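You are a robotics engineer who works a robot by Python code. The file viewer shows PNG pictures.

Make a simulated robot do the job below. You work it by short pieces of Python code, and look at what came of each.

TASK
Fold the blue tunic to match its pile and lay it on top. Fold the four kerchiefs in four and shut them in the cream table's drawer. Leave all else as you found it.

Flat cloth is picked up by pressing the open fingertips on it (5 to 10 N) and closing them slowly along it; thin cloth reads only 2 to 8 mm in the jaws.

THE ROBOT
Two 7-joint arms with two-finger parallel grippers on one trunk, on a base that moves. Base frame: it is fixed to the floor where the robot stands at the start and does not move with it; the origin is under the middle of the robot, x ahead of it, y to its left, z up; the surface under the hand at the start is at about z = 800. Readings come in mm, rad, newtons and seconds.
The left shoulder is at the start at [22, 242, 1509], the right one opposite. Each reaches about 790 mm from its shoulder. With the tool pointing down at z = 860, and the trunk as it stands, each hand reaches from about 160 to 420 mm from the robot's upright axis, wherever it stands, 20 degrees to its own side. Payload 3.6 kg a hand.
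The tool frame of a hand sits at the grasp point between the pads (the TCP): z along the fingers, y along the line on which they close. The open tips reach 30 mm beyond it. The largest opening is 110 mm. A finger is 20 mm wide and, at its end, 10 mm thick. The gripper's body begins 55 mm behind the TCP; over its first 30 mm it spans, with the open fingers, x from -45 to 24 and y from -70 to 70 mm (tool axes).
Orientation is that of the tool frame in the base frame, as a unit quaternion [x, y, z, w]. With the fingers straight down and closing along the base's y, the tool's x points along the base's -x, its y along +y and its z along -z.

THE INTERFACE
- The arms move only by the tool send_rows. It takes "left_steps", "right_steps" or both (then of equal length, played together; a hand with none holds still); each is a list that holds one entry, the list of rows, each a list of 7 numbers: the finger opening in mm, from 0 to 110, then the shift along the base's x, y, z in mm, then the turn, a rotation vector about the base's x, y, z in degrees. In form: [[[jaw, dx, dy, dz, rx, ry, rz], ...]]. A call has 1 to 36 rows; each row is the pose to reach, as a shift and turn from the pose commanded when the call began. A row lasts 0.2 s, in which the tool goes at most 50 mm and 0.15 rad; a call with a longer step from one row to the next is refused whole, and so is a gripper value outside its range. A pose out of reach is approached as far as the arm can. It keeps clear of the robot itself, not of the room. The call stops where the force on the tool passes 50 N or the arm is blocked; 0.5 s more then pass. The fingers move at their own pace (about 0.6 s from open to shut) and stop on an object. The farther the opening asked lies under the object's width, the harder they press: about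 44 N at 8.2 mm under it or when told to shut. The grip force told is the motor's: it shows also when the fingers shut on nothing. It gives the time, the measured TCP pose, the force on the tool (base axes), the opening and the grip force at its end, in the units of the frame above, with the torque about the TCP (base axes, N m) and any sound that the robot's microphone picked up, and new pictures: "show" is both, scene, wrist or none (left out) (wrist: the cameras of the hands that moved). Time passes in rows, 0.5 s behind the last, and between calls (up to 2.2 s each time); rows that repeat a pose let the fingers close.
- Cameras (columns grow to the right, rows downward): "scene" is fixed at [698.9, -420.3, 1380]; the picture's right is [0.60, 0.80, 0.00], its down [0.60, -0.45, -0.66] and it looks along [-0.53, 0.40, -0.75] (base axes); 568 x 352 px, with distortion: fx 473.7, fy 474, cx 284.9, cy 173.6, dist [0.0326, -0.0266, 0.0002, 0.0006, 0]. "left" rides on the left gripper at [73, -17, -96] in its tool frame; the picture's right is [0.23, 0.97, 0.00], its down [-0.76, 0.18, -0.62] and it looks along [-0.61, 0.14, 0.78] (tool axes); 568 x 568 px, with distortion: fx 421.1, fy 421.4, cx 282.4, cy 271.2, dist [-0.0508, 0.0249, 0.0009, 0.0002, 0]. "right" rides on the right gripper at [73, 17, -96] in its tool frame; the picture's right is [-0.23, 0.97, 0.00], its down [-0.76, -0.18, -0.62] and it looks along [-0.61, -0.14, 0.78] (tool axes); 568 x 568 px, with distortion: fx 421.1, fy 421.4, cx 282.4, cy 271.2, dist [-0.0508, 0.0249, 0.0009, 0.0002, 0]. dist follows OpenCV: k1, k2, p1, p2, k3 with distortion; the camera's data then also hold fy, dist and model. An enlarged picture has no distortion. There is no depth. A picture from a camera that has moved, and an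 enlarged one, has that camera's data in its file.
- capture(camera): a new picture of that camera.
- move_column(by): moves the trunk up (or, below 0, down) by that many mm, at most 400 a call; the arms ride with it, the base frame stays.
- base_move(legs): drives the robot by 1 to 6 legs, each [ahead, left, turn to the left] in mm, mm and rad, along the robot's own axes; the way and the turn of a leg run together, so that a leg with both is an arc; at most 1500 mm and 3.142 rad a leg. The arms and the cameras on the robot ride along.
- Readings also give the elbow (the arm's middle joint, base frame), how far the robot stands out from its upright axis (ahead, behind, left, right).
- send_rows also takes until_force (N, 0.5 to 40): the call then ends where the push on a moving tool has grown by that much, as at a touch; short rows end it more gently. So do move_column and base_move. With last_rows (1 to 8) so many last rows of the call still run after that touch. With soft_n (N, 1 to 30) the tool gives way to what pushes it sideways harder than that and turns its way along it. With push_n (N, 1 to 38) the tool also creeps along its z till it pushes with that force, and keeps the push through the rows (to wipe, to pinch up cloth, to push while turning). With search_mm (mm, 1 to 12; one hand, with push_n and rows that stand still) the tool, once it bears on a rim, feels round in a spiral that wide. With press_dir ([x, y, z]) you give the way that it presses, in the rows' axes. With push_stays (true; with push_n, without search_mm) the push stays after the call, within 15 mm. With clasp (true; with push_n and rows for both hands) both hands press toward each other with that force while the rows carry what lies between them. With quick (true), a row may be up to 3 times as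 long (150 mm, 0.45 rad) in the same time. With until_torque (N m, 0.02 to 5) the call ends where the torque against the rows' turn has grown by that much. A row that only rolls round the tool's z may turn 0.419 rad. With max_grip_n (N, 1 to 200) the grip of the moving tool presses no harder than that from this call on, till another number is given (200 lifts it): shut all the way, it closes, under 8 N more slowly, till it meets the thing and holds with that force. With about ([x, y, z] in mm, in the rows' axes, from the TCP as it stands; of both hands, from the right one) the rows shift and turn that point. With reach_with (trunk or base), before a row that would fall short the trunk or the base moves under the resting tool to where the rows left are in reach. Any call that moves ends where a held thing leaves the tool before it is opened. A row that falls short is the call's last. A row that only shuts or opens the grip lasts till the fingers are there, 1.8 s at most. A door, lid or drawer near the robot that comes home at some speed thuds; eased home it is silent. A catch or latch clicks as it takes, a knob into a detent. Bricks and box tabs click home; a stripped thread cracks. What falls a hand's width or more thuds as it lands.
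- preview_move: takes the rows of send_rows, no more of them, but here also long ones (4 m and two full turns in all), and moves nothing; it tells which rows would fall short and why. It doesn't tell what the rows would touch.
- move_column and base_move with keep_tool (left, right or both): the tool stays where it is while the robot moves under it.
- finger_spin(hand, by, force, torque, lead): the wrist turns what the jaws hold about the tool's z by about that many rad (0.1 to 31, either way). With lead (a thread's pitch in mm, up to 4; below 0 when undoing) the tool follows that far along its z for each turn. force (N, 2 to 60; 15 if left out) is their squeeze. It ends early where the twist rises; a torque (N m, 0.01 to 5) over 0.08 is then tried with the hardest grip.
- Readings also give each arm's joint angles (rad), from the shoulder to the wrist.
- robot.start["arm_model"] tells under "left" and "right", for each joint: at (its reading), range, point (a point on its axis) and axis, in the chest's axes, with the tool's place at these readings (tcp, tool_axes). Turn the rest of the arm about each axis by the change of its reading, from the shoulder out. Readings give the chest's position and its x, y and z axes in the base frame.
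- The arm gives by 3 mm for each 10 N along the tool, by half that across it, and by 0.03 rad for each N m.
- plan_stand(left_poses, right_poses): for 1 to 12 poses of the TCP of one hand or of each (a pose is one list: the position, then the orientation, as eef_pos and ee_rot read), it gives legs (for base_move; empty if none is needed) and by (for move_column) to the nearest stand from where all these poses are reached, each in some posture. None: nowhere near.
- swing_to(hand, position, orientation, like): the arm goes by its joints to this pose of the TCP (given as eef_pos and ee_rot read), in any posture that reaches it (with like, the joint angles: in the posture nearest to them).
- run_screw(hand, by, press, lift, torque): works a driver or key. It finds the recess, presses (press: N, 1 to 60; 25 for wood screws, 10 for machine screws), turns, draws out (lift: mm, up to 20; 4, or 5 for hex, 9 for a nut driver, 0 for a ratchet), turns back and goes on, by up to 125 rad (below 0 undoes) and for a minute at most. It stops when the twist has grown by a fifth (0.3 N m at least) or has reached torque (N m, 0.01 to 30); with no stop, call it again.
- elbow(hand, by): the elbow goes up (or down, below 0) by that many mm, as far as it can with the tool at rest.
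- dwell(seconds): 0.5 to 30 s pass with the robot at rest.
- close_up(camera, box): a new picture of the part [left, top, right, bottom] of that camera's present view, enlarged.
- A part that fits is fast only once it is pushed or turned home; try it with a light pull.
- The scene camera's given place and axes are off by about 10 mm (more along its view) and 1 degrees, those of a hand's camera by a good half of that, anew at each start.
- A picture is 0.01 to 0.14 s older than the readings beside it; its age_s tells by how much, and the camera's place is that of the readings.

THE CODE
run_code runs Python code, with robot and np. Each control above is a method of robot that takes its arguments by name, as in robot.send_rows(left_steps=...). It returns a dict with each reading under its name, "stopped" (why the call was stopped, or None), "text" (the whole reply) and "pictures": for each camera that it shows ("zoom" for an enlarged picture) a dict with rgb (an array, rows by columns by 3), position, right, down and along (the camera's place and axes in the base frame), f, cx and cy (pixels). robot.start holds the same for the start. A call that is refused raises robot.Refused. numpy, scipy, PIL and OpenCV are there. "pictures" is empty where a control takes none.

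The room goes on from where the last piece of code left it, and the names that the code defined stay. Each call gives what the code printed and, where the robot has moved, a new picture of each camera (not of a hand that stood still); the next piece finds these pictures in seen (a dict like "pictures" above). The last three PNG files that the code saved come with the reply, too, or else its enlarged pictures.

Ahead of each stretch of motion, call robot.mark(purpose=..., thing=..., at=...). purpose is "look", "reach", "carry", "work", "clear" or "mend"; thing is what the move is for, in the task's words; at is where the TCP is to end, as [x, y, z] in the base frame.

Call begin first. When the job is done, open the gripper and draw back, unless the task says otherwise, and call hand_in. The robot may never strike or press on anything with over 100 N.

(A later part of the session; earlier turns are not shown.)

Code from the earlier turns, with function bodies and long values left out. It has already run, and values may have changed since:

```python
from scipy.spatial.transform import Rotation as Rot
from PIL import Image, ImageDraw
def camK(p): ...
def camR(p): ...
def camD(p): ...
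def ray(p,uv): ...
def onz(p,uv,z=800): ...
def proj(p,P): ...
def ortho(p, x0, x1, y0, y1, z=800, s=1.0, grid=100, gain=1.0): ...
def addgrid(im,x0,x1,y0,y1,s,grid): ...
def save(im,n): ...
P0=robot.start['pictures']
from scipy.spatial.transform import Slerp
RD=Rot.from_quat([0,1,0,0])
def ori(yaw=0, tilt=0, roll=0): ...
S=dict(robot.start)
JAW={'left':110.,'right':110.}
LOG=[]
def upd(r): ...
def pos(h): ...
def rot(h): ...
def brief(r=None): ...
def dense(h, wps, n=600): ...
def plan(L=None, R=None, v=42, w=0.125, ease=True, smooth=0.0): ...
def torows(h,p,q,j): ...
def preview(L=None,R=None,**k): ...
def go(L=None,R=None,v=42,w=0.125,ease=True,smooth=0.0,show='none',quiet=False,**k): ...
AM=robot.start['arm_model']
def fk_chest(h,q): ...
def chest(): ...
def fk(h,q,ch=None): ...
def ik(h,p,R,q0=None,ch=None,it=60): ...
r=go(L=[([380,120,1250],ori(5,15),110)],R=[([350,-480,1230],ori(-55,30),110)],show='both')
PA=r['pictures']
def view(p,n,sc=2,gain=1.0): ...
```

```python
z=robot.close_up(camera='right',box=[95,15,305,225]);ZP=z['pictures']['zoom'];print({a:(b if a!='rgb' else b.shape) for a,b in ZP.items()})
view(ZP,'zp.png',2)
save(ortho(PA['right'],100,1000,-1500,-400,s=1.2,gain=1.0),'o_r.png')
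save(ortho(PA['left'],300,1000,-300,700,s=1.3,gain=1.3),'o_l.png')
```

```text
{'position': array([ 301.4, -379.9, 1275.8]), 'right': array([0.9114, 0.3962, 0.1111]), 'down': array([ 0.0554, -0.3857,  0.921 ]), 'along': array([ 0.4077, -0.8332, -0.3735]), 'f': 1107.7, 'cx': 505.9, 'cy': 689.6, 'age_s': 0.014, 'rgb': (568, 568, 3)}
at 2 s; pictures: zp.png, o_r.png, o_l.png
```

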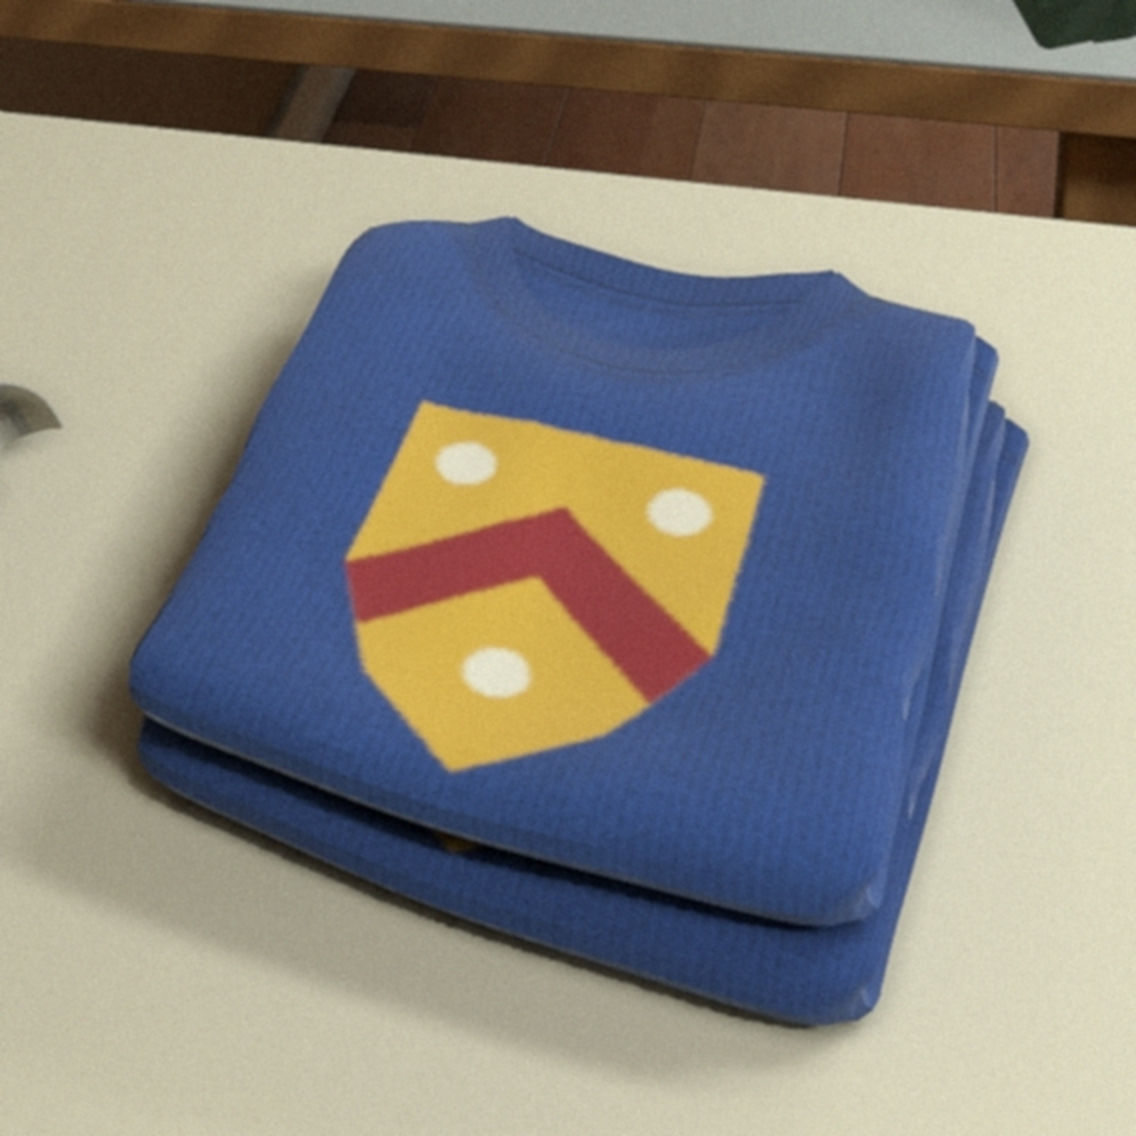

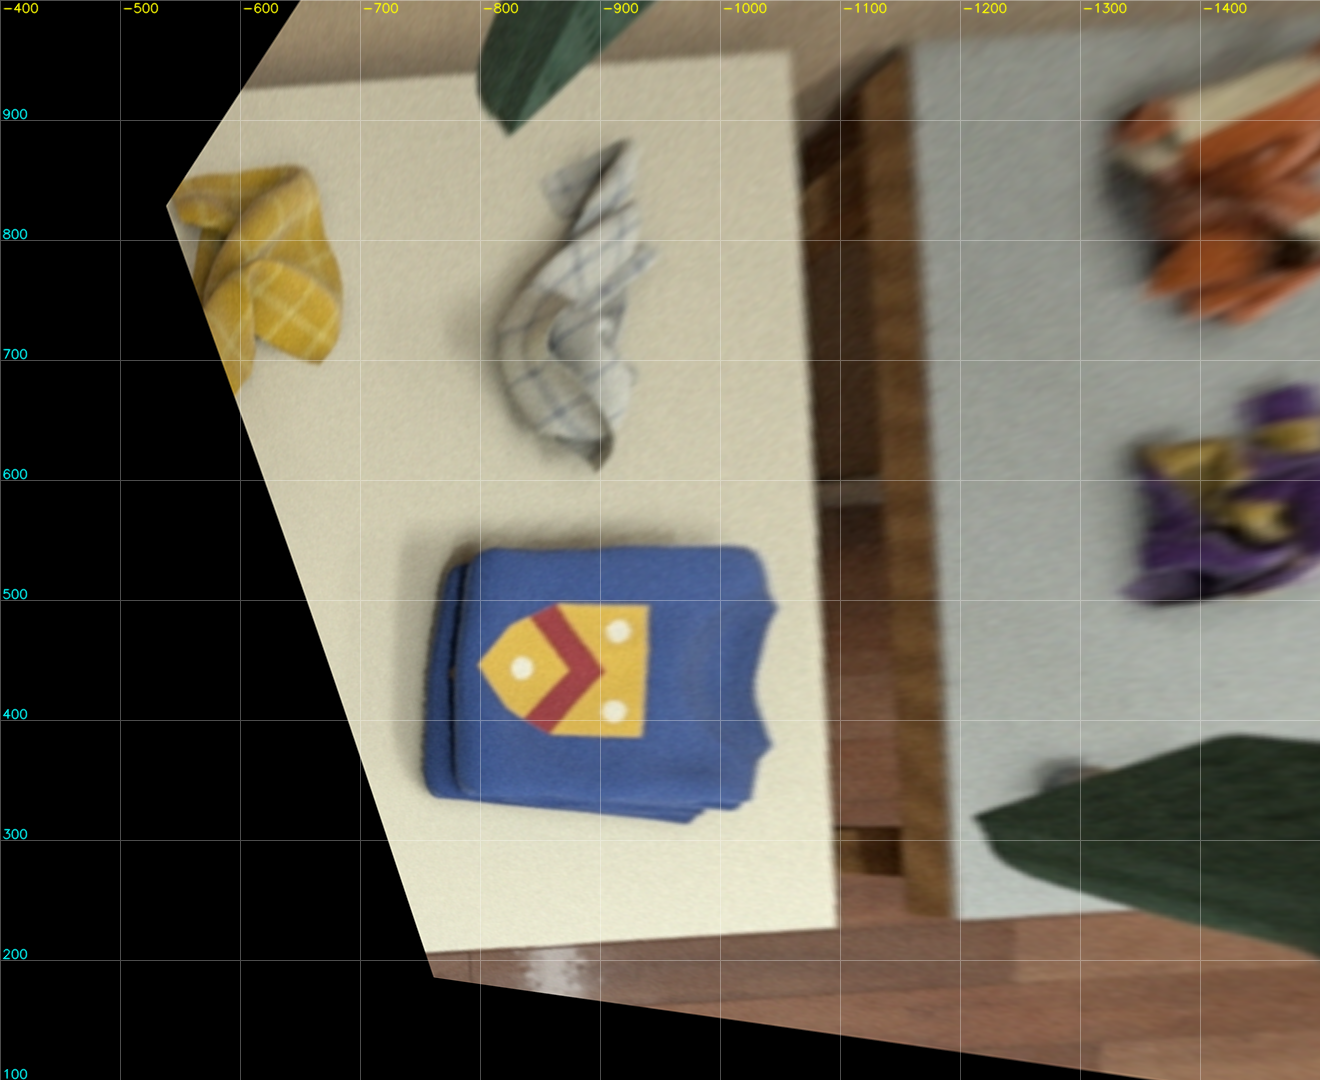

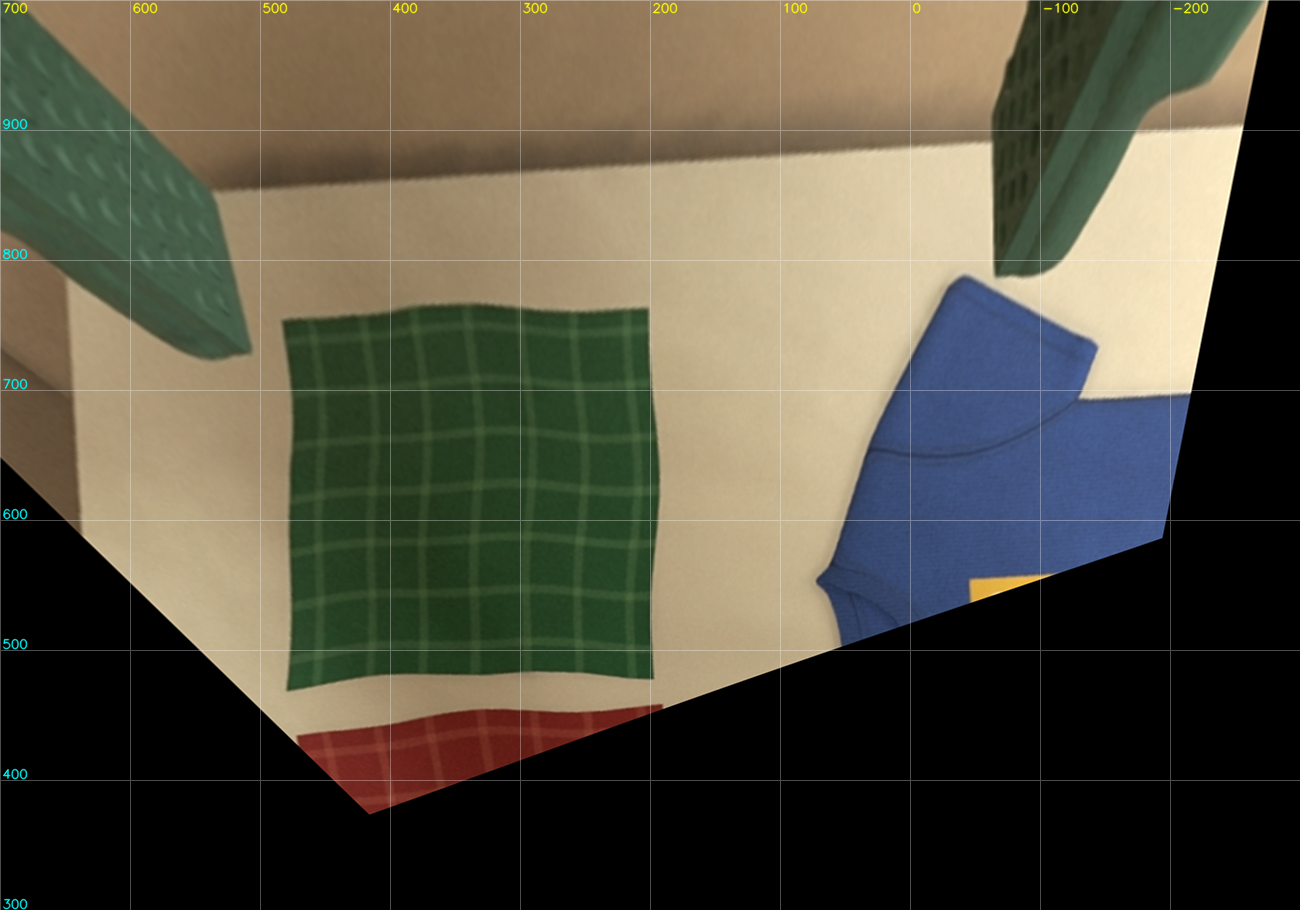

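```python
def pose(p,R): return [float(x) for x in p]+[float(x) for x in R.as_quat()]
for x,t in[(400,0),(500,0),(550,0),(600,0),(650,0),(700,0),(780,0),(700,30),(780,30),(780,45)]:
    r=robot.plan_stand(left_poses=[pose([x,200,830],ori(0,t))])
    print(x,t,r['text'] if r else r)
z=robot.close_up(camera='scene',box=[390,160,520,260]);view(z['pictures']['zoom'],'z1.png',2,1.5)
z=robot.close_up(camera='scene',box=[240,125,370,225]);view(z['pictures']['zoom'],'z2.png',2,1.3)
z=robot.close_up(camera='scene',box=[90,270,200,352]);view(z['pictures']['zoom'],'z3.png',2,1.0)
```

```text
400 0 legs: []
by: -200.0
500 0 legs: []
by: -300.0
550 0 legs: []
by: -400.0
600 0 legs: []
by: -500.0
650 0 legs: []
by: -600.0
700 0 legs: [[75.0, 0.0, 0.0], [0.0, 0.0, -0.524]]
by: -300.0
780 0 legs: [[75.0, 0.0, 0.0], [0.0, 0.0, -0.524]]
by: -300.0
700 30 legs: []
by: -500.0
780 30 legs: [[75.0, 0.0, 0.0], [0.0, 0.0, -0.524]]
by: -300.0
780 45 legs: []
by: -600.0
at 2 s; pictures: scene, z1.png, z2.png, z3.png
```

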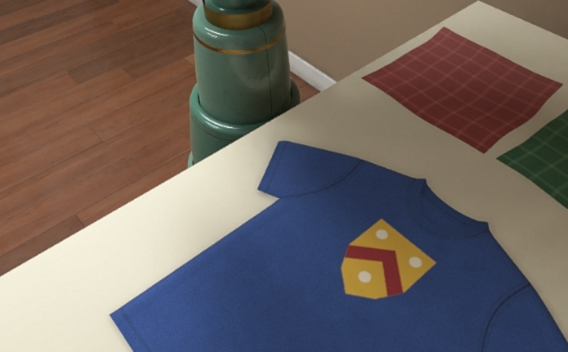

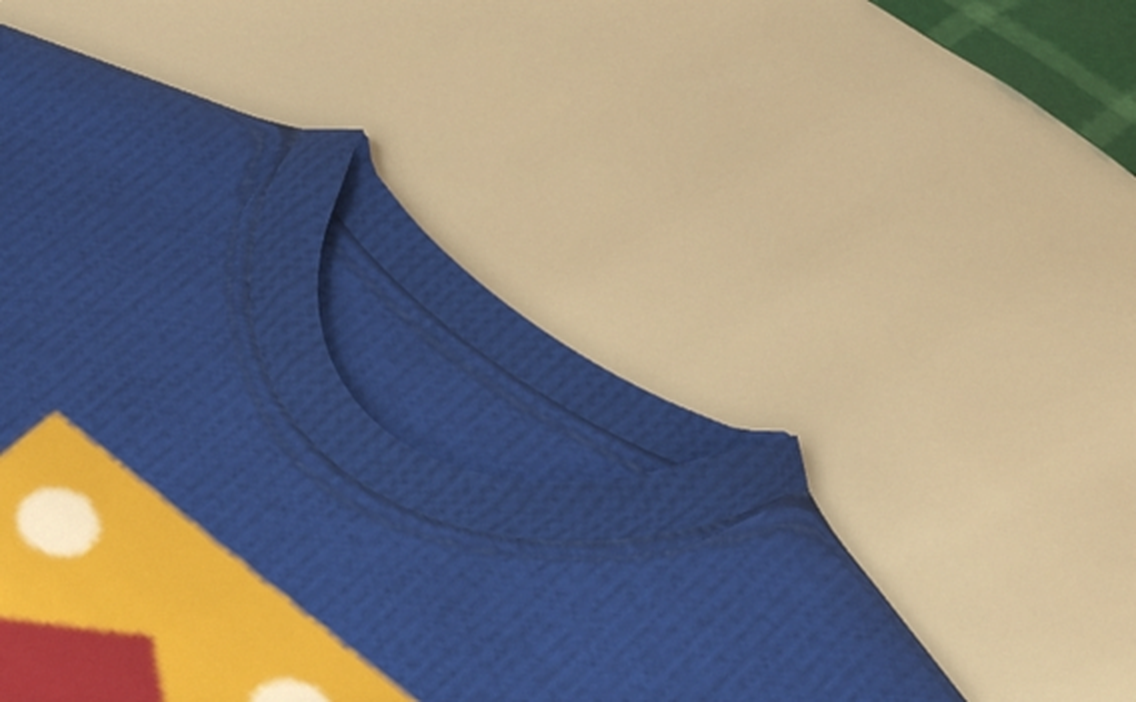

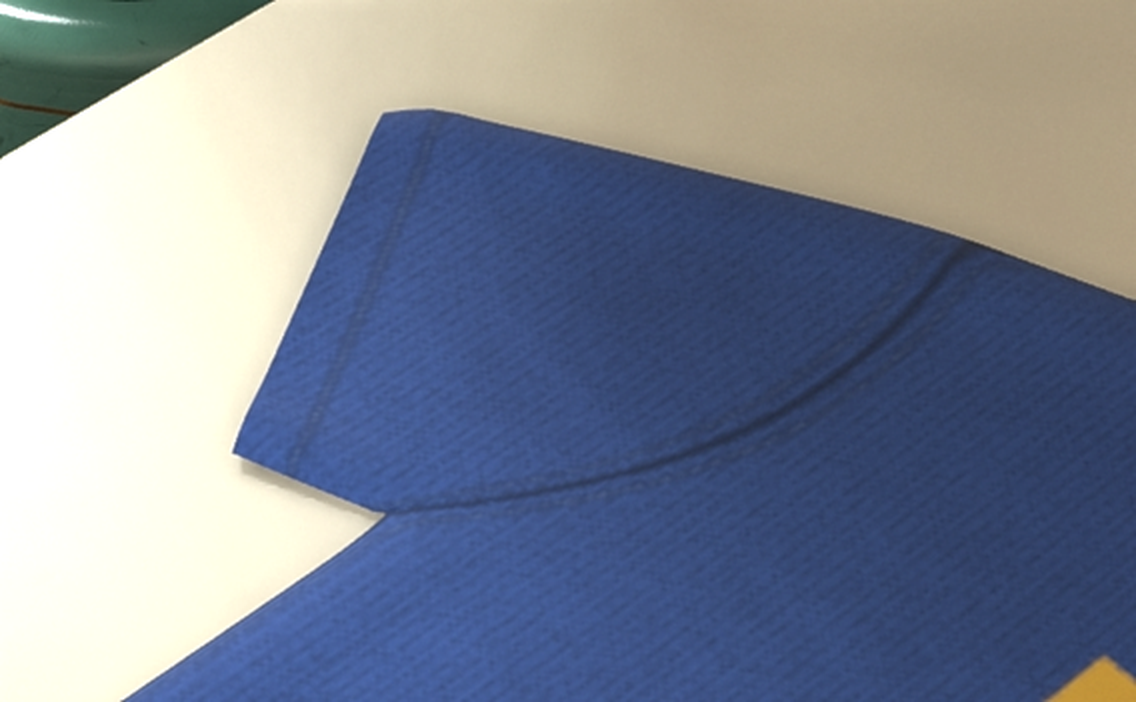

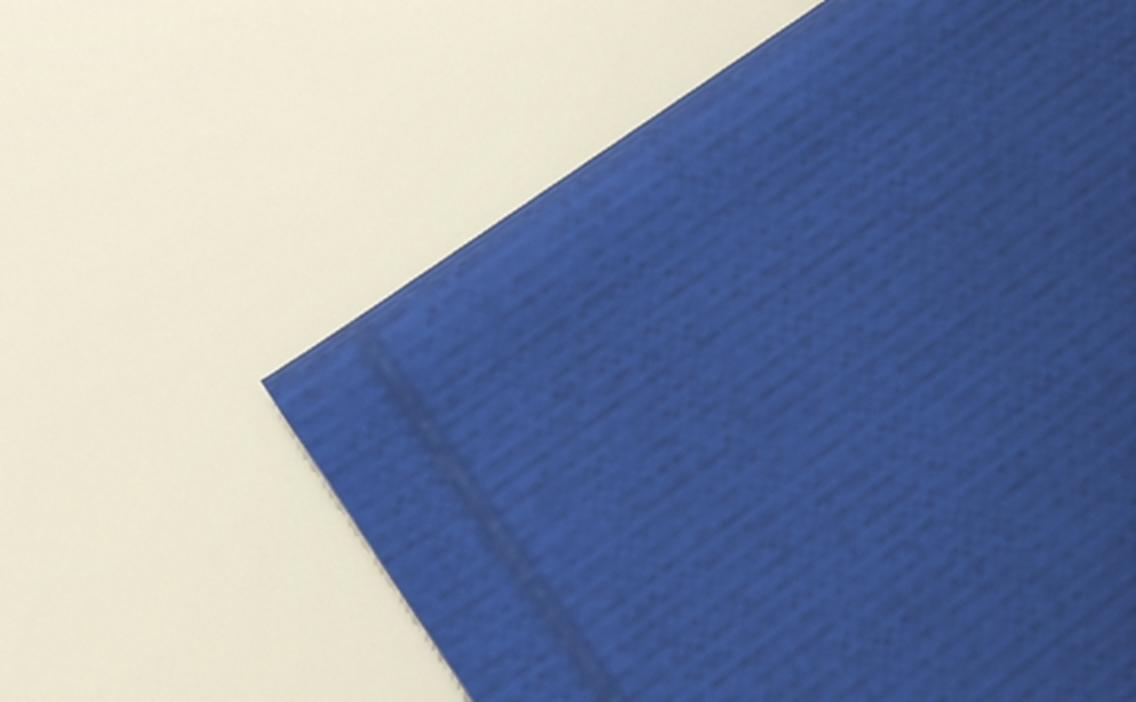

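```python
import os;print(os.cpu_count())
save(ortho(PA['scene'],-2000,400,-1200,1000,z=0,s=0.45,grid=200,gain=1.2),'floor.png')
save(ortho(PA['scene'],150,750,-520,150,z=802,s=1.8,grid=50,gain=1.1),'t.png')
for z in(835,845,855):
    print(z,onz(ZP,np.array([[1136-422,1136-402],[1136-765,1136-477],[1136-452,1136-770]])/2,z).tolist())
print(onz(P0['scene'],[[381.5,218.6],[436,263],[345.5,293.7]],804))
```

```text
2
835 [[482.0, -899.6, 835.0], [380.2, -894.1, 835.0], [435.9, -768.7, 835.0]]
845 [[477.9, -887.8, 845.0], [378.4, -882.4, 845.0], [432.9, -759.9, 845.0]]
855 [[473.8, -876.0, 855.0], [376.6, -870.8, 855.0], [429.8, -751.0, 855.0]]
[[ 451.1  -51.7  804. ]
 [ 550.6  -45.5  804. ]
 [ 509.9 -176.7  804. ]]
at 2 s; pictures: floor.png, t.png
```

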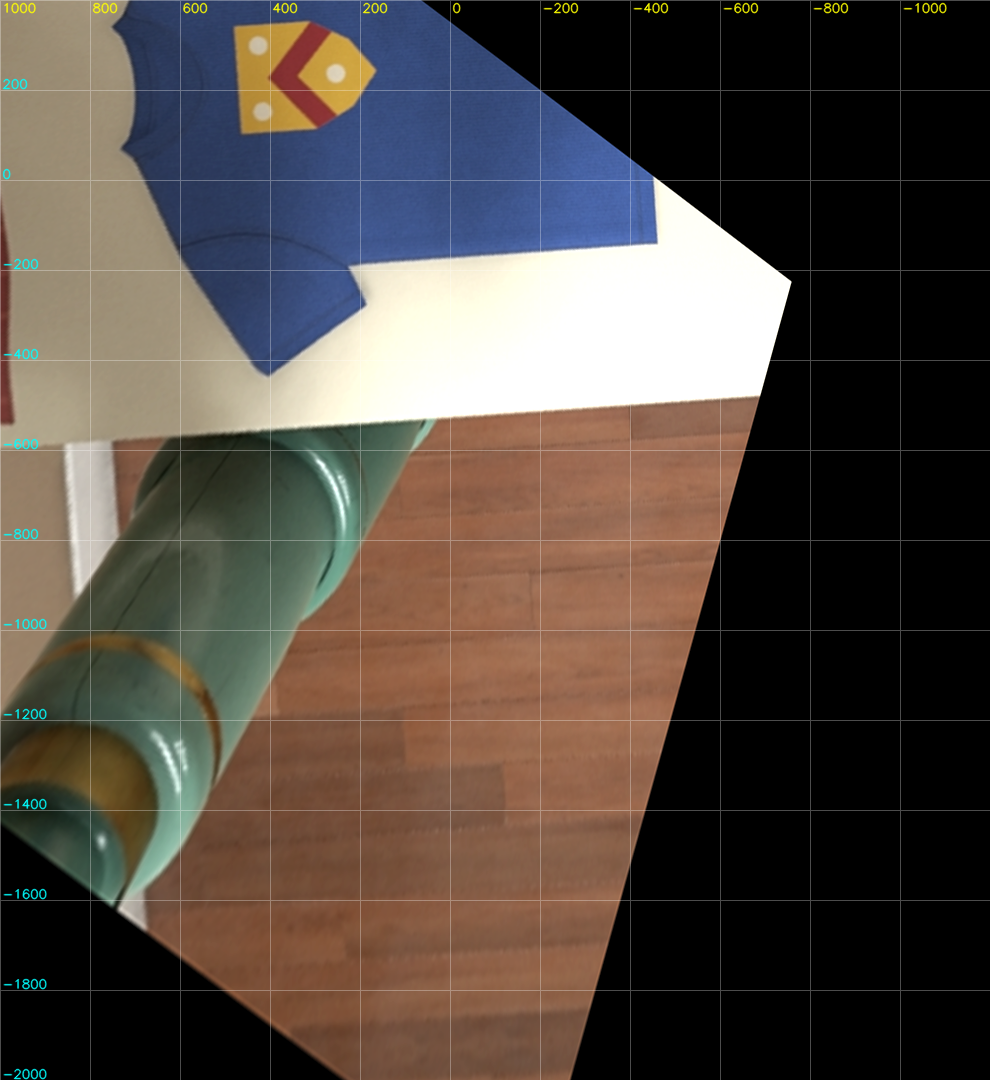

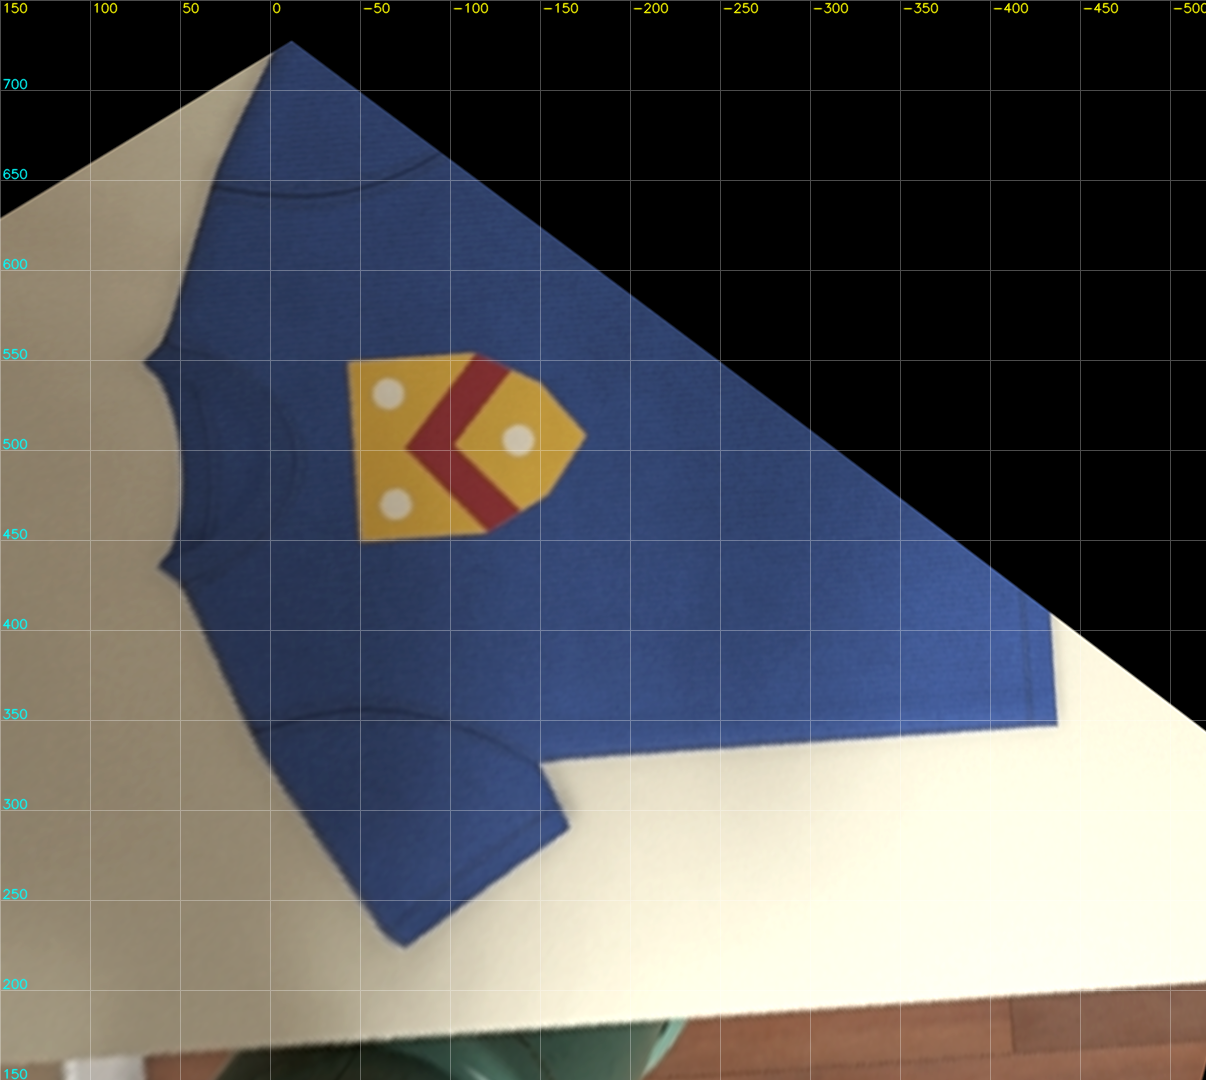

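```python
TH=np.radians(3.4)
def leg_to(x,y,th,frm=None):
    x0,y0,t0=frm or S['robot x, y, heading'];dt=th-t0
    a=t0+dt/2;d=np.array([x-x0,y-y0]);k=1 if abs(dt)<1e-4 else (dt/2)/np.sin(dt/2)
    return [float(k*(d[0]*np.cos(a)+d[1]*np.sin(a))),float(k*(-d[0]*np.sin(a)+d[1]*np.cos(a))),float(dt)]
def drive(x,y,th=TH,**k):
    r=upd(robot.base_move(legs=[leg_to(x,y,th)],**k));brief(r);return r
def column(by,**k):
    r=upd(robot.move_column(by=by,**k));brief(r);return r
robot.mark(purpose='reach',thing='the blue tunic',at=[258,-62,832])
r=drive(-20,-235)
r=column(-220)
preview(L=[([250,-62,940],ori(-50,0),42)],R=[([352,-422,940],ori(3,0),42)])
```

```text
t 5.2 stopped: None
  left [350.8, -96.5, 1250.0] zxy [  8.6  -0.2 -14.8] open 109.9 F [0.1, -0.1, -0.1] q [0.881, 0.531, -1.066, 2.135, 1.77, -2.443, 2.295]
  right [358.5, -697.3, 1229.7] zxy [-51.5  -0.1 -29.9] open 109.9 F [0.2, -1.1, -0.2] q [0.234, 0.033, 0.569, 2.15, 1.972, 2.351, 2.484]
  base [-23.2, -242.6, 0.06] chest [-18.4, -239.8, 1509.2] col [-622.0, 141.0]
t 8.4 stopped: None
  left [350.7, -95.3, 1030.8] zxy [  8.5  -0.1 -14.9] open 109.9 F [0.3, 0.0, -0.2] q [1.435, 0.639, -1.618, 2.218, 1.686, -1.899, 2.292]
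  right [358.4, -696.1, 1011.3] zxy [-51.5  -0.2 -30.1] open 109.9 F [-0.1, -0.4, -0.5] q [0.237, 0.045, 0.59, 2.229, 1.977, 2.412, 2.443]
  base [-23.2, -242.5, 0.06] chest [5.2, -237.1, 1289.3] col [-402.0, 361.0]
10 rows: right hand would fall short: row 5, 6, 7, 8, 9, 10 (row 5: the arm would meet the robot's body; short by 11.0 mm and 0.035 rad; another posture of the arm reaches the last pose; with reach_with the robot looks for a place from which the rows are in reach)
at 8 s; pictures: scene, right, left
```

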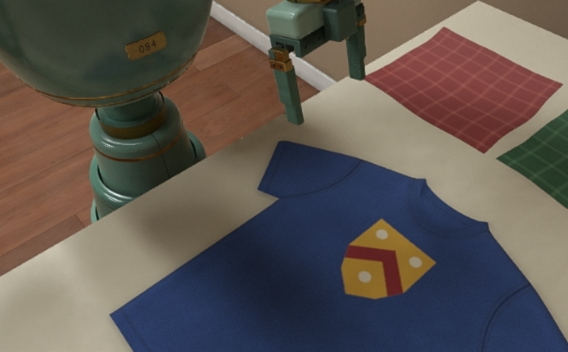

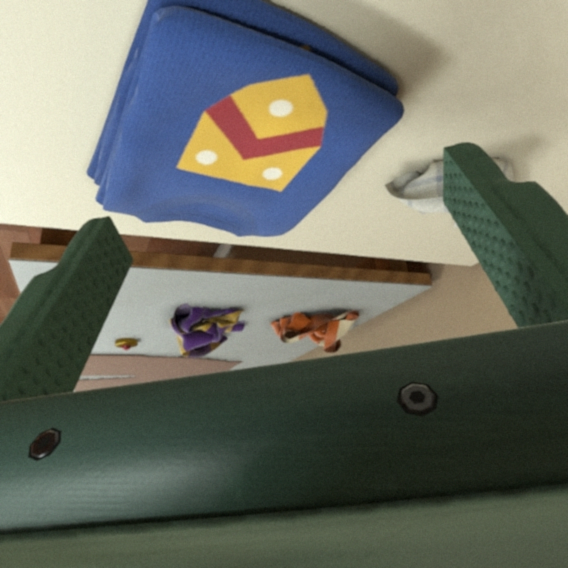

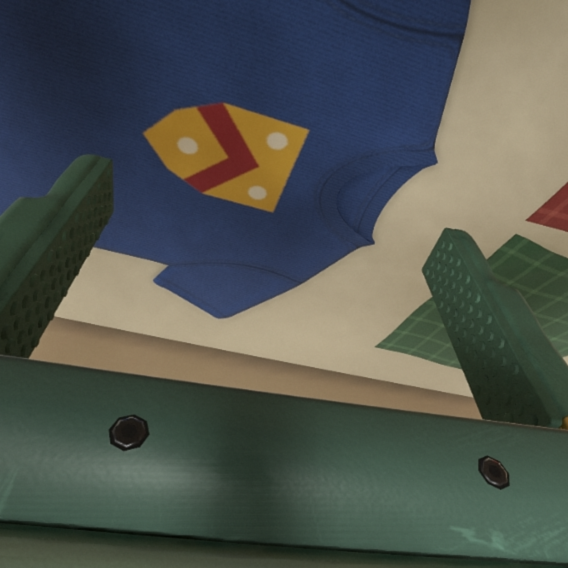

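```python
PB=dict(seen)
print(S['chest axes'],S['left_elbow'],S['right_elbow'],S['stands out'])
def tri(obs):
    A=np.zeros((3,3));b=np.zeros(3)
    for p,uv in obs:
        d=ray(p,uv)[0];M=np.eye(3)-np.outer(d,d);A+=M;b+=M@np.array(p['position'])
    X=np.linalg.solve(A,b)
    return X.round(1),[float(np.linalg.norm(proj(p,X)[0]-np.array(uv)).round(1)) for p,uv in obs]
for a,b in[((466,463),(273,174)),((679,512),(206,157)),((496,671),(281,108))]:
    print(tri([(ZP,(np.array([1136,1136])-a)/2-.5),(PB['right'],b)]))
save(ortho(PB['right'],250,650,-1100,-650,z=845,s=2.5,grid=50),'o_r.png')
z=robot.close_up(camera='right',box=[70,60,250,240]);view(z['pictures']['zoom'],'z1.png',2)
for h,p,R in[('right',[352,-422,940],ori(3,0)),('left',[250,-62,940],ori(-50,0))]:
    sols=[]
    rng=np.random.default_rng(0);rg=np.array(AM[h]['range'])
    for i in range(40):
        q,e,a=ik(h,p,R,rg[:,0]+(rg[:,1]-rg[:,0])*rng.uniform(.15,.85,7))
        if e<1: sols.append(np.r_[q,fk(h,q)[2][3]])
    sols=np.array(sols);np.set_printoptions(suppress=True,linewidth=200,precision=2)
    print(h);print(sols[np.argsort(sols[:,-1])][::2])
```

```text
[[0.9956, 0.0615, -0.0713], [-0.0617, 0.9981, 0.0], [0.0712, 0.0044, 0.9975]] [260.9, 184.1, 1230.9] [116.9, -503.2, 985.0] [420.0, 290.0, 470.0, 530.0]
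(array([ 460.4, -871. ,  838.5]), [1.9, 1.2])
(array([ 401.7, -879.1,  828.4]), [1.8, 1.2])
(array([ 432.7, -799.6,  835.9]), [2.9, 2.0])
right
[[   0.35    0.46   -0.49    2.08    1.84   -2.79    1.95  149.54 -597.71 1020.72]
 [   0.47    0.62   -0.68    2.08    1.73   -2.46    1.85  173.31 -636.63 1054.01]
 [   0.78    0.82   -1.09    2.08   -2.83    2.04   -2.72  213.99 -676.32 1120.67]
 [   0.78    0.82   -1.09    2.08   -2.83    2.04   -2.72  214.01 -676.33 1120.7 ]
 [   1.03    0.87   -1.4     2.08   -2.62    1.81   -2.51  238.11 -685.85 1165.  ]
 [   1.8     0.7    -2.34    2.08    1.62   -1.09    1.72  303.34 -645.1  1307.85]
 [   1.93    0.58   -2.52    2.08    1.61   -0.89    1.71  315.15 -616.52 1341.15]]
left
[[   0.29    0.51   -0.72    2.31    1.87   -2.83    1.35   82.67  145.8  1017.59]
 [   0.45    0.64   -0.91    2.31    1.72   -2.5     1.24  113.    179.83 1049.11]
 [   0.96    0.8    -1.47    2.31    1.59   -1.95    1.18  183.71  219.66 1139.69]
 [   1.27    0.78   -1.81    2.31   -2.62    1.67   -2.97  219.71  218.48 1194.8 ]
 [   1.9     0.42   -2.52    2.31   -2.28    0.94   -2.36  290.79  134.42 1338.62]]
at 8 s; pictures: o_r.png, z1.png
```

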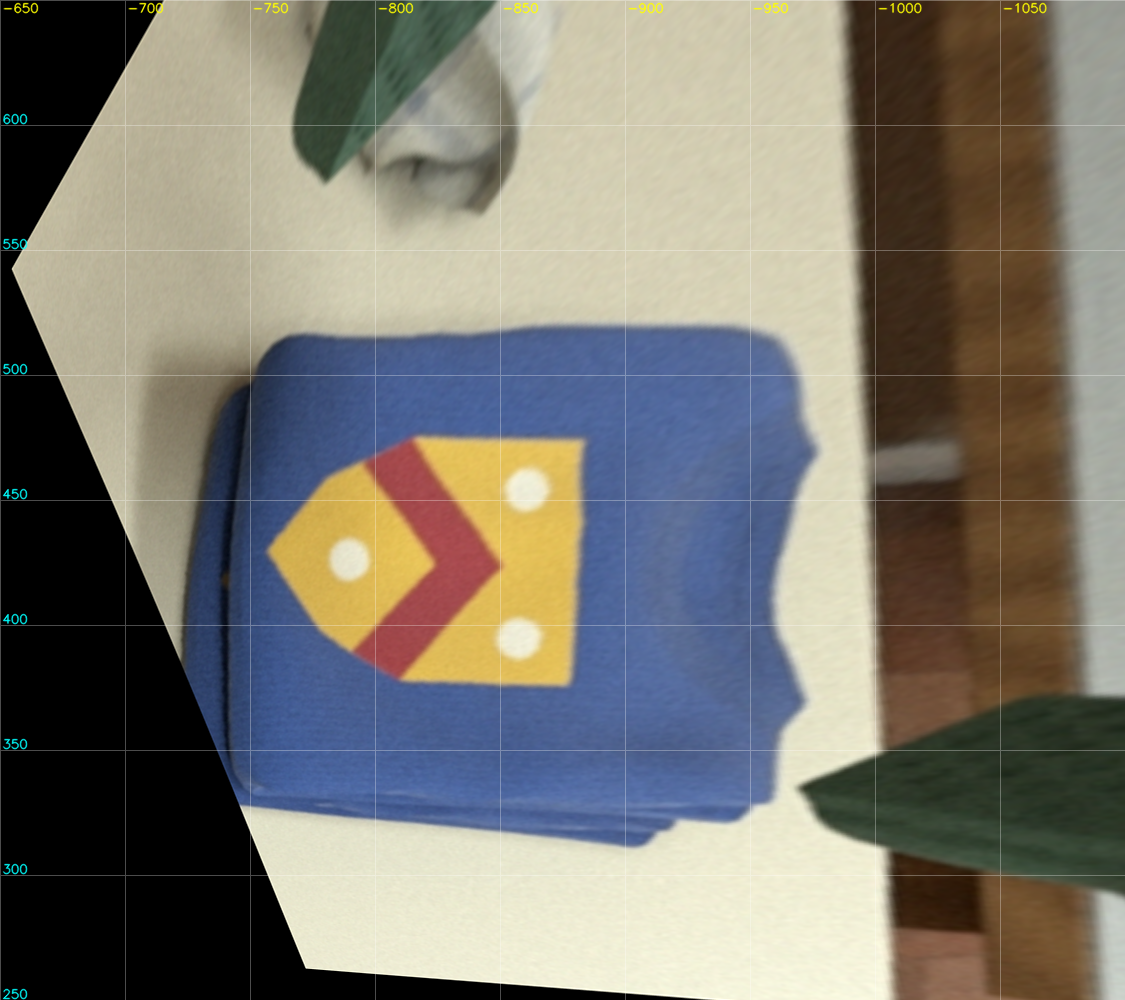

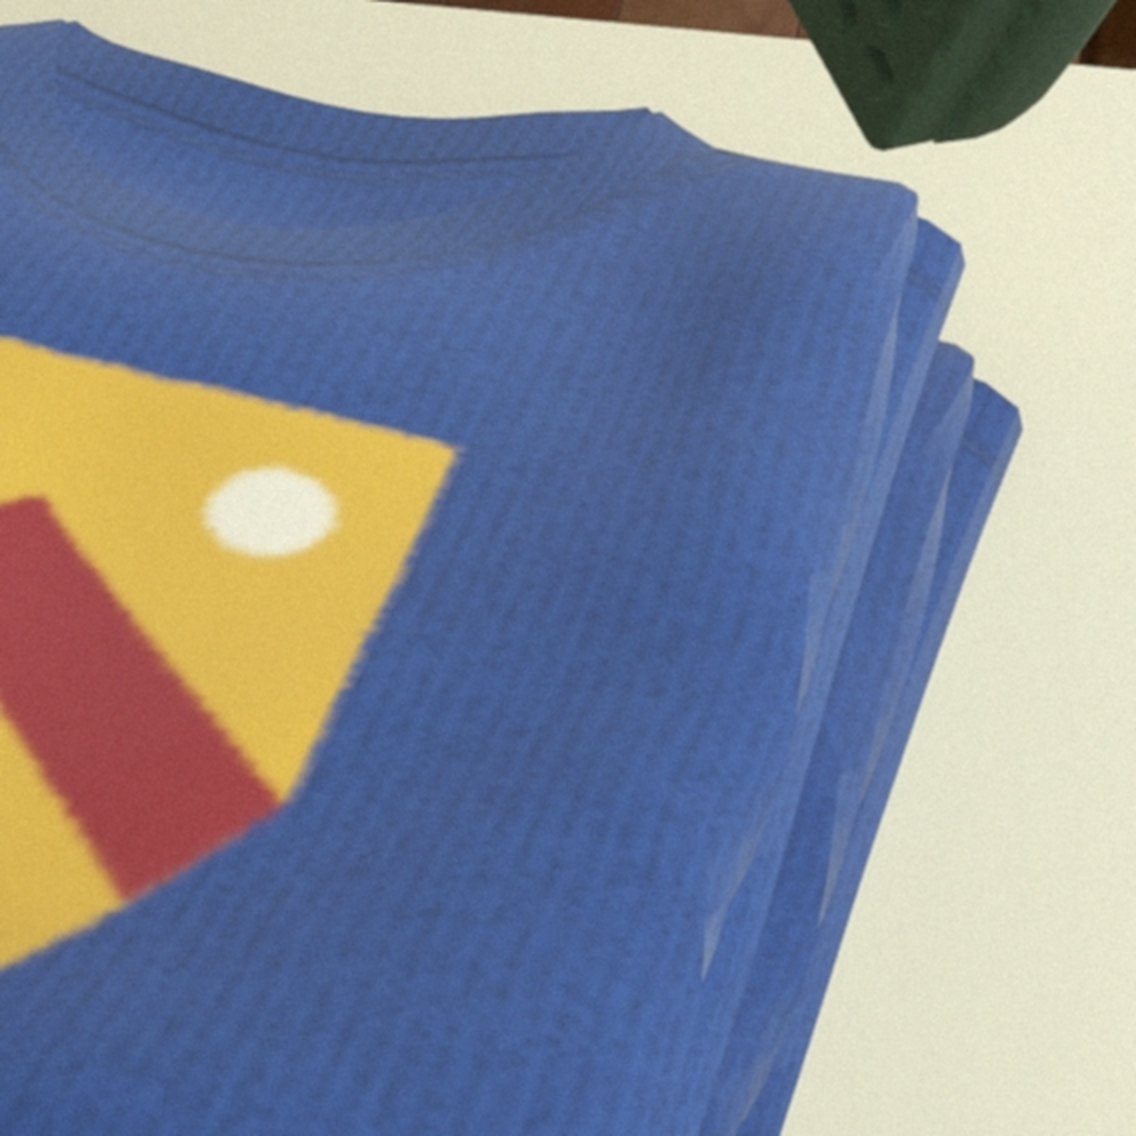

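```python
robot.mark(purpose='reach',thing='the blue tunic (hem corner and sleeve)',at=[356,-420,832])
q,e,a=ik('right',[345,-422,950],ori(3,0),[1.3,0.8,-1.7,2.08,1.65,-1.6,1.7]);print(q,e,a)
try:
    r=upd(robot.swing_to(hand='right',position=[345,-422,950],orientation=[float(x) for x in ori(3,0).as_quat()],like=[float(x) for x in q]));brief(r)
    preview(L=[([255,-60,940],ori(-55,0),42)],R=[([354,-422,920],ori(3,0),42)])
except robot.Refused as ex: print(ex)
```

```text
[ 1.31  0.89 -1.71  2.12  1.66 -1.61  1.78] 0.0059941926398357865 1.2343738668756458e-05
t 14.2 stopped: None
  left [351.1, -95.5, 1030.1] zxy [  8.5  -0.1 -14.9] open 109.9 F [0.1, -0.1, 0.0] q [1.435, 0.639, -1.616, 2.218, 1.688, -1.899, 2.292]
  right [345.0, -422.3, 949.3] zxy [ 3.  -0.1 -0.1] open 109.9 F [-0.2, 0.0, -0.3] q [1.312, 0.892, -1.71, 2.128, 1.656, -1.618, 1.789]
  base [-23.2, -242.5, 0.06] chest [5.5, -237.2, 1288.4] col [-402.0, 361.0]
11 rows: every row is in reach
at 14 s; pictures: scene, right
```

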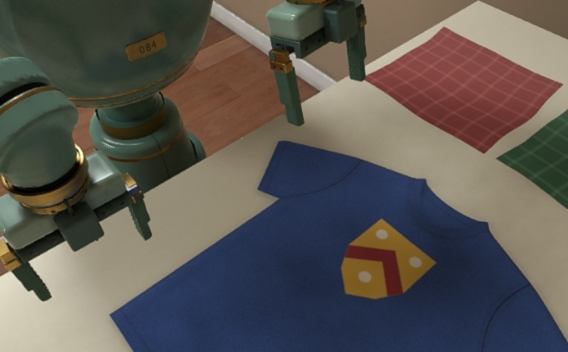

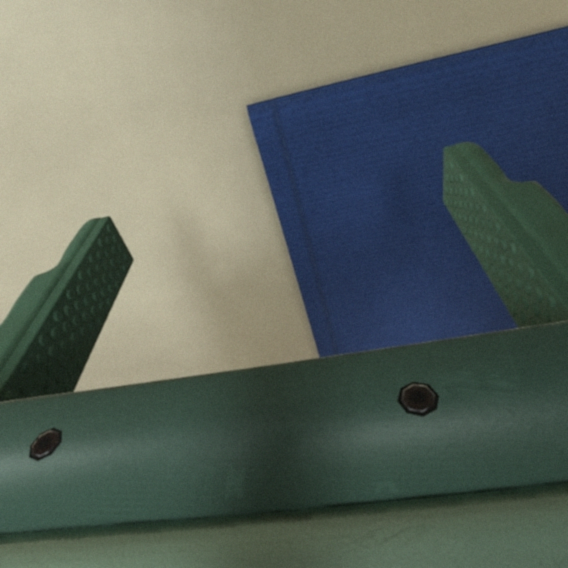

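```python
PC=dict(seen);SC=dict(S)
print('hem corner',onz(PC['right'],[[247,105]],803),onz(P0['right'],[[72,77]],803))
def toolproj(p,S_,h,pts):
    return proj(p,Rot.from_quat(S_[h+'_ee_rot']).apply(pts)+np.array(S_[h+'_eef_pos']))
tips=lambda o:np.array([[10,o/2,30],[-10,o/2,30],[10,-o/2,30],[-10,-o/2,30]])
print(toolproj(PC['right'],SC,'right',tips(110)));print(toolproj(P0['left'],robot.start,'left',tips(110)))
r=go(L=[([255,-60,910],ori(-55,0),42)],R=[([354,-420,900],ori(3,0),42)],show='both')
PD=r['pictures'];SD=dict(S)
```

```text
hem corner [[ 341.  -441.8  803. ]] [[ 339.9 -446.4  803. ]]
[[446.68 151.71]
 [446.29 206.48]
 [121.43 220.03]
 [145.46 264.41]]
[[440.51 216.6 ]
 [416.57 261.09]
 [116.08 147.  ]
 [116.42 201.96]]
t 16.8 stopped: None
  left [254.9, -59.8, 909.9] zxy [-55.   -0.2  -0.2] open 42.0 F [0.2, 0.0, 0.0] q [1.115, 0.791, -1.723, 2.241, 1.457, -1.684, 1.021]
  right [354.6, -419.7, 900.4] zxy [3.  0.1 0.1] open 42.0 F [-0.2, -0.2, -0.2] q [1.206, 0.836, -1.717, 1.993, 1.539, -1.52, 1.703]
  base [-23.2, -242.5, 0.06] chest [5.6, -237.0, 1288.5] col [-402.0, 361.0]
  | left joints allow a turn about the tool's z of: [4.014, -1.92]
  | right joints allow a turn about the tool's z of: [1.222, -4.712]
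at 17 s; pictures: scene, right, left
```

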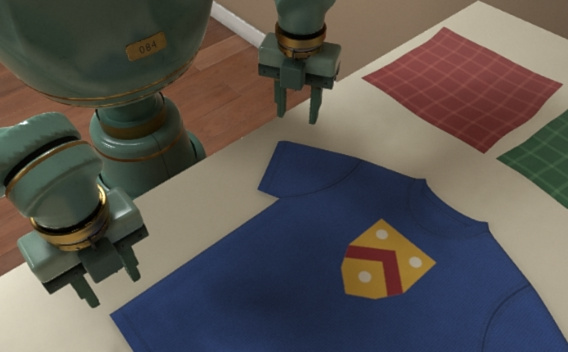

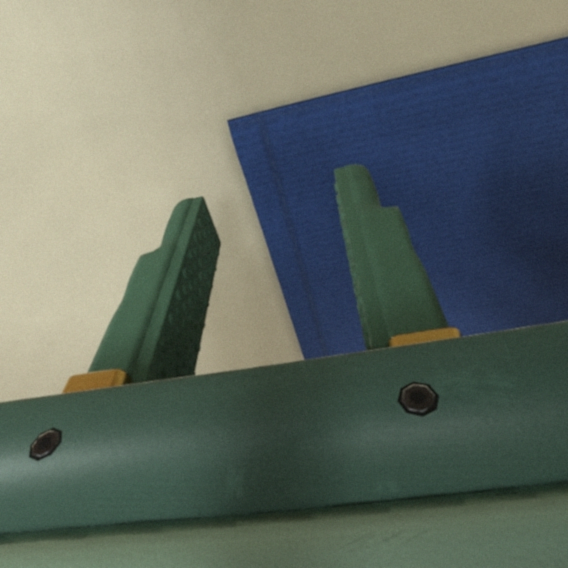

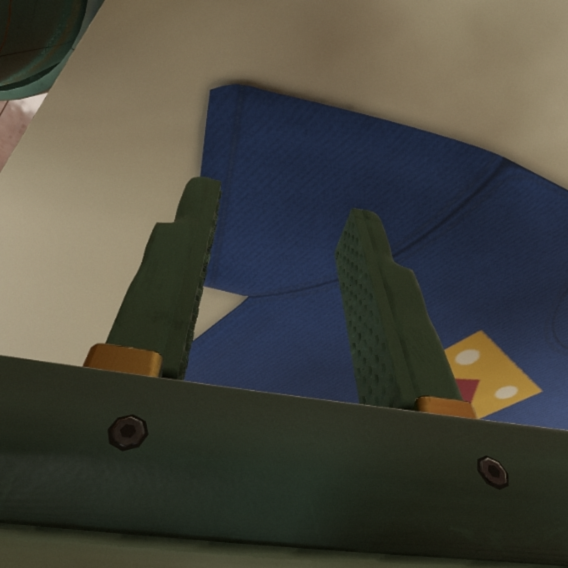

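```python
from scipy.optimize import least_squares
CAL={c:np.zeros(6) for c in('scene','left','right')}
def fix(p,c,cal=None):
    # correction in the camera's own axes
    k=(cal or CAL)[c];R=camR(p);R2=Rot.from_rotvec(k[3:]).as_matrix()@R
    q=dict(p);q['position']=np.array(p['position'])+R.T@k[:3];q['right'],q['down'],q['along']=R2
    return q
FT=[('right',PC['right'],SC,[10,55,30],(444,148)),('right',PC['right'],SC,[-10,55,30],(444,200)),('right',PC['right'],SC,[10,-55,30],(108,217)),('right',PC['right'],SC,[-10,-55,30],(132,259)),
('right',PD['right'],SD,[10,21,30],(335,169)),('right',PD['right'],SD,[10,-21,30],(203,197)),('right',PD['right'],SD,[-10,-21,30],(221,242)),
('left',P0['left'],robot.start,[10,55,30],(445,229)),('left',P0['left'],robot.start,[-10,55,30],(422,270)),('left',P0['left'],robot.start,[10,-55,30],(112,159)),('left',P0['left'],robot.start,[-10,-55,30],(113,208)),
('left',PD['left'],SD,[10,21,30],(352,209)),('left',PD['left'],SD,[-10,21,30],(335,252)),('left',PD['left'],SD,[10,-21,30],(222,181))]
sc=P0['scene']
FE=[ (804,[('scene',sc,(110,314)),('right',P0['right'],(72,77)),('right',PC['right'],(247,105)),('right',PD['right'],(228,120))]),
(804,[('scene',sc,(381.2,218.3)),('left',PB['left'],(310,130)),('left',PD['left'],(482,330)),('left',P0['left'],(193,189))]),
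(804,[('scene',sc,(435.7,262.7)),('left',PB['left'],(274,212)),('left',PD['left'],(543,392)),('left',P0['left'],(190,283)),('left',PA['left'],(128,16))]),
(804,[('scene',sc,(425,179)),('left',PB['left'],(437,162)),('left',P0['left'],(334,200))]),
(804,[('scene',sc,(487,222)),('left',PB['left'],(373,243)),('left',P0['left'],(307,302)),('left',PA['left'],(225,47))]),
(804,[('scene',sc,(279,198.3)),('left',PD['left'],(248,296))]),
(801,[('scene',sc,(484,153)),('left',PB['left'],(526,220)),('left',PA['left'],(346,3))]),
(801,[('scene',sc,(496.5,158)),('left',PB['left'],(517,234)),('left',PA['left'],(343,23))]),
(804,[('scene',sc,(279.5,141)),('left',PD['left'],(210,89))]),
(838,[('right',ZP,(334.5,336)),('right',PB['right'],(273,174))]),(838,[('right',ZP,(228,311.5)),('right',PB['right'],(206,157))]),(838,[('right',ZP,(319.5,232)),('right',PB['right'],(281,108))])]
X0=np.array([onz(o[0][1],[o[0][2]],z)[0] for z,o in FE])
def res(v):
    cal={c:v[6*i:6*i+6] for i,c in enumerate(('scene','left','right'))};dz,fw,fl,fo=v[18:22];X=v[22:].reshape(-1,3);out=[]
    for c in cal: out+=list(cal[c][:3]/(10 if c=='scene' else 5))+list(cal[c][3:]/(0.017 if c=='scene' else 0.01))
    out+=[dz/3,fw/1.5,fl/1.5,fo/1.]
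    for h,p,S_,pt,uv in FT:
        pt=np.array(pt,float)+[np.sign(pt[0])*fw,np.sign(pt[1])*fo,fl]
        out+=list((toolproj(fix(p,h,cal),S_,h,pt)[0]-uv)/2)
    for (z,o),x in zip(FE,X):
        out.append((x[2]-z-dz)/(1.5 if z<820 else 10))
        for c,p,uv in o:
            d=np.linalg.norm(x-p['position']);sg=np.hypot(.7,0 if c=='scene' else 1.5*p['f']/d)
            out+=list((proj(fix(p,c,cal),x)[0]-uv)/sg)
    return np.array(out)
sol=least_squares(res,np.r_[np.zeros(22),X0.ravel()],x_scale='jac');v=sol.x
print(np.sqrt(np.mean(sol.fun**2)),np.abs(sol.fun).max())
for i,c in enumerate(('scene','left','right')): CAL[c]=v[6*i:6*i+6];print(c,CAL[c][:3],np.degrees(CAL[c][3:]))
print(v[18:22]);print(v[22:].reshape(-1,3))
print(onz(fix(PD['left'],'left'),[[210,89],[238,84],[504,156]],804),onz(fix(PD['right'],'right'),[[228,120],[567,38]],804))
print(onz(fix(sc,'scene'),[[0,276],[335,84],[479,1],[567,39]],800))
```

```text
0.48627849346557234 1.3642869675727247
scene [  3.    -2.54 -11.91] [-0.22  0.27 -0.47]
left [-1.96 -3.18  2.46] [ 0.02 -0.33 -0.23]
right [2.09 2.44 3.46] [-0.46 -0.3   0.12]
[-0.63 -0.76 -0.11  0.73]
[[ 342.39 -439.67  804.8 ]
 [ 448.4   -47.58  803.62]
 [ 549.97  -41.64  803.36]
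 [ 434.25   66.1   802.81]
 [ 549.41   73.49  802.92]
 [ 320.2  -146.48  802.06]
 [ 455.78  191.72  800.8 ]
 [ 475.7   198.43  800.9 ]
 [ 217.69  -68.96  803.17]
 [ 465.56 -871.13  836.33]
 [ 404.98 -873.03  832.1 ]
 [ 437.82 -800.69  833.38]]
[[217.4 -68.8 804. ]
 [224.3 -57.9 804. ]
 [336.2  17.3 804. ]] [[ 343.2 -439.5  804. ]
 [ 333.5 -295.1  804. ]]
[[ 191.5 -538.3  800. ]
 [ 153.3  118.4  800. ]
 [ 124.8  606.6  800. ]
 [ 346.9  620.6  800. ]]
at 17 s; pictures: none, as the robot has not moved
```

```python
def pinch(hands,f=7,hold=5,close=8,show='both'):
    a={}
    for h in hands:
        j=JAW[h];a[h+'_steps']=[[[j,0,0,0,0,0,0]]*hold+[[j*(1-(i+1)/close),0,0,0,0,0,0] for i in range(close)]+[[0,0,0,0,0,0,0]]*2]
    r=upd(robot.send_rows(**a,push_n=f,show=show))
    for h in hands: JAW[h]=0.
    brief(r);print('  grip',[S[h+'_grasp_force'] for h in hands]);return r
robot.mark(purpose='reach',thing='the blue tunic (sleeve tip and hem corner)',at=[256,-52,831])
r=go(L=[([256,-52,840],ori(-56,0),42)],R=[([353,-408,840],ori(3.5,0),42)],v=30)
r=pinch(['left','right'])
z=robot.close_up(camera='scene',box=[230,105,350,205]);view(z['pictures']['zoom'],'z1.png',1,1.4)
z=robot.close_up(camera='scene',box=[70,240,190,340]);view(z['pictures']['zoom'],'z2.png',1,1.4)
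```

```text
t 18.1 stopped: None
  left [255.5, -51.6, 839.5] zxy [-55.9   0.1   0.1] open 42.0 F [0.2, -0.1, 0.1] q [0.97, 0.761, -1.745, 2.058, 1.258, -1.531, 0.869]
  right [352.6, -407.3, 840.3] zxy [3.3 0.2 0.3] open 42.0 F [0.0, -0.1, -0.1] q [1.084, 0.744, -1.73, 1.838, 1.403, -1.41, 1.644]
  base [-23.2, -242.5, 0.06] chest [5.5, -237.2, 1288.5] col [-402.0, 361.0]
  | left joints allow a turn about the tool's z of: [4.189, -2.269]
  | right joints allow a turn about the tool's z of: [1.396, -4.712]
t 26.3 stopped: None
  left [255.5, -52.6, 833.2] zxy [-56.2   0.3   0. ] open 2.9 F [0.6, -0.1, 9.0] q [0.956, 0.752, -1.744, 2.037, 1.241, -1.517, 0.853]
  right [353.1, -407.7, 834.0] zxy [ 3.6 -0.1  0. ] open 6.4 F [-0.4, 0.8, 7.5] q [1.07, 0.735, -1.728, 1.819, 1.386, -1.401, 1.634]
  base [-23.2, -242.5, 0.06] chest [4.7, -237.2, 1288.7] col [-402.0, 361.0]
  | left joints allow a turn about the tool's z of: [4.189, -2.269]
  | right joints allow a turn about the tool's z of: [1.396, -4.712]
  grip [44.0, 5.1]
at 26 s; pictures: scene, right, left, z1.png, z2.png
```

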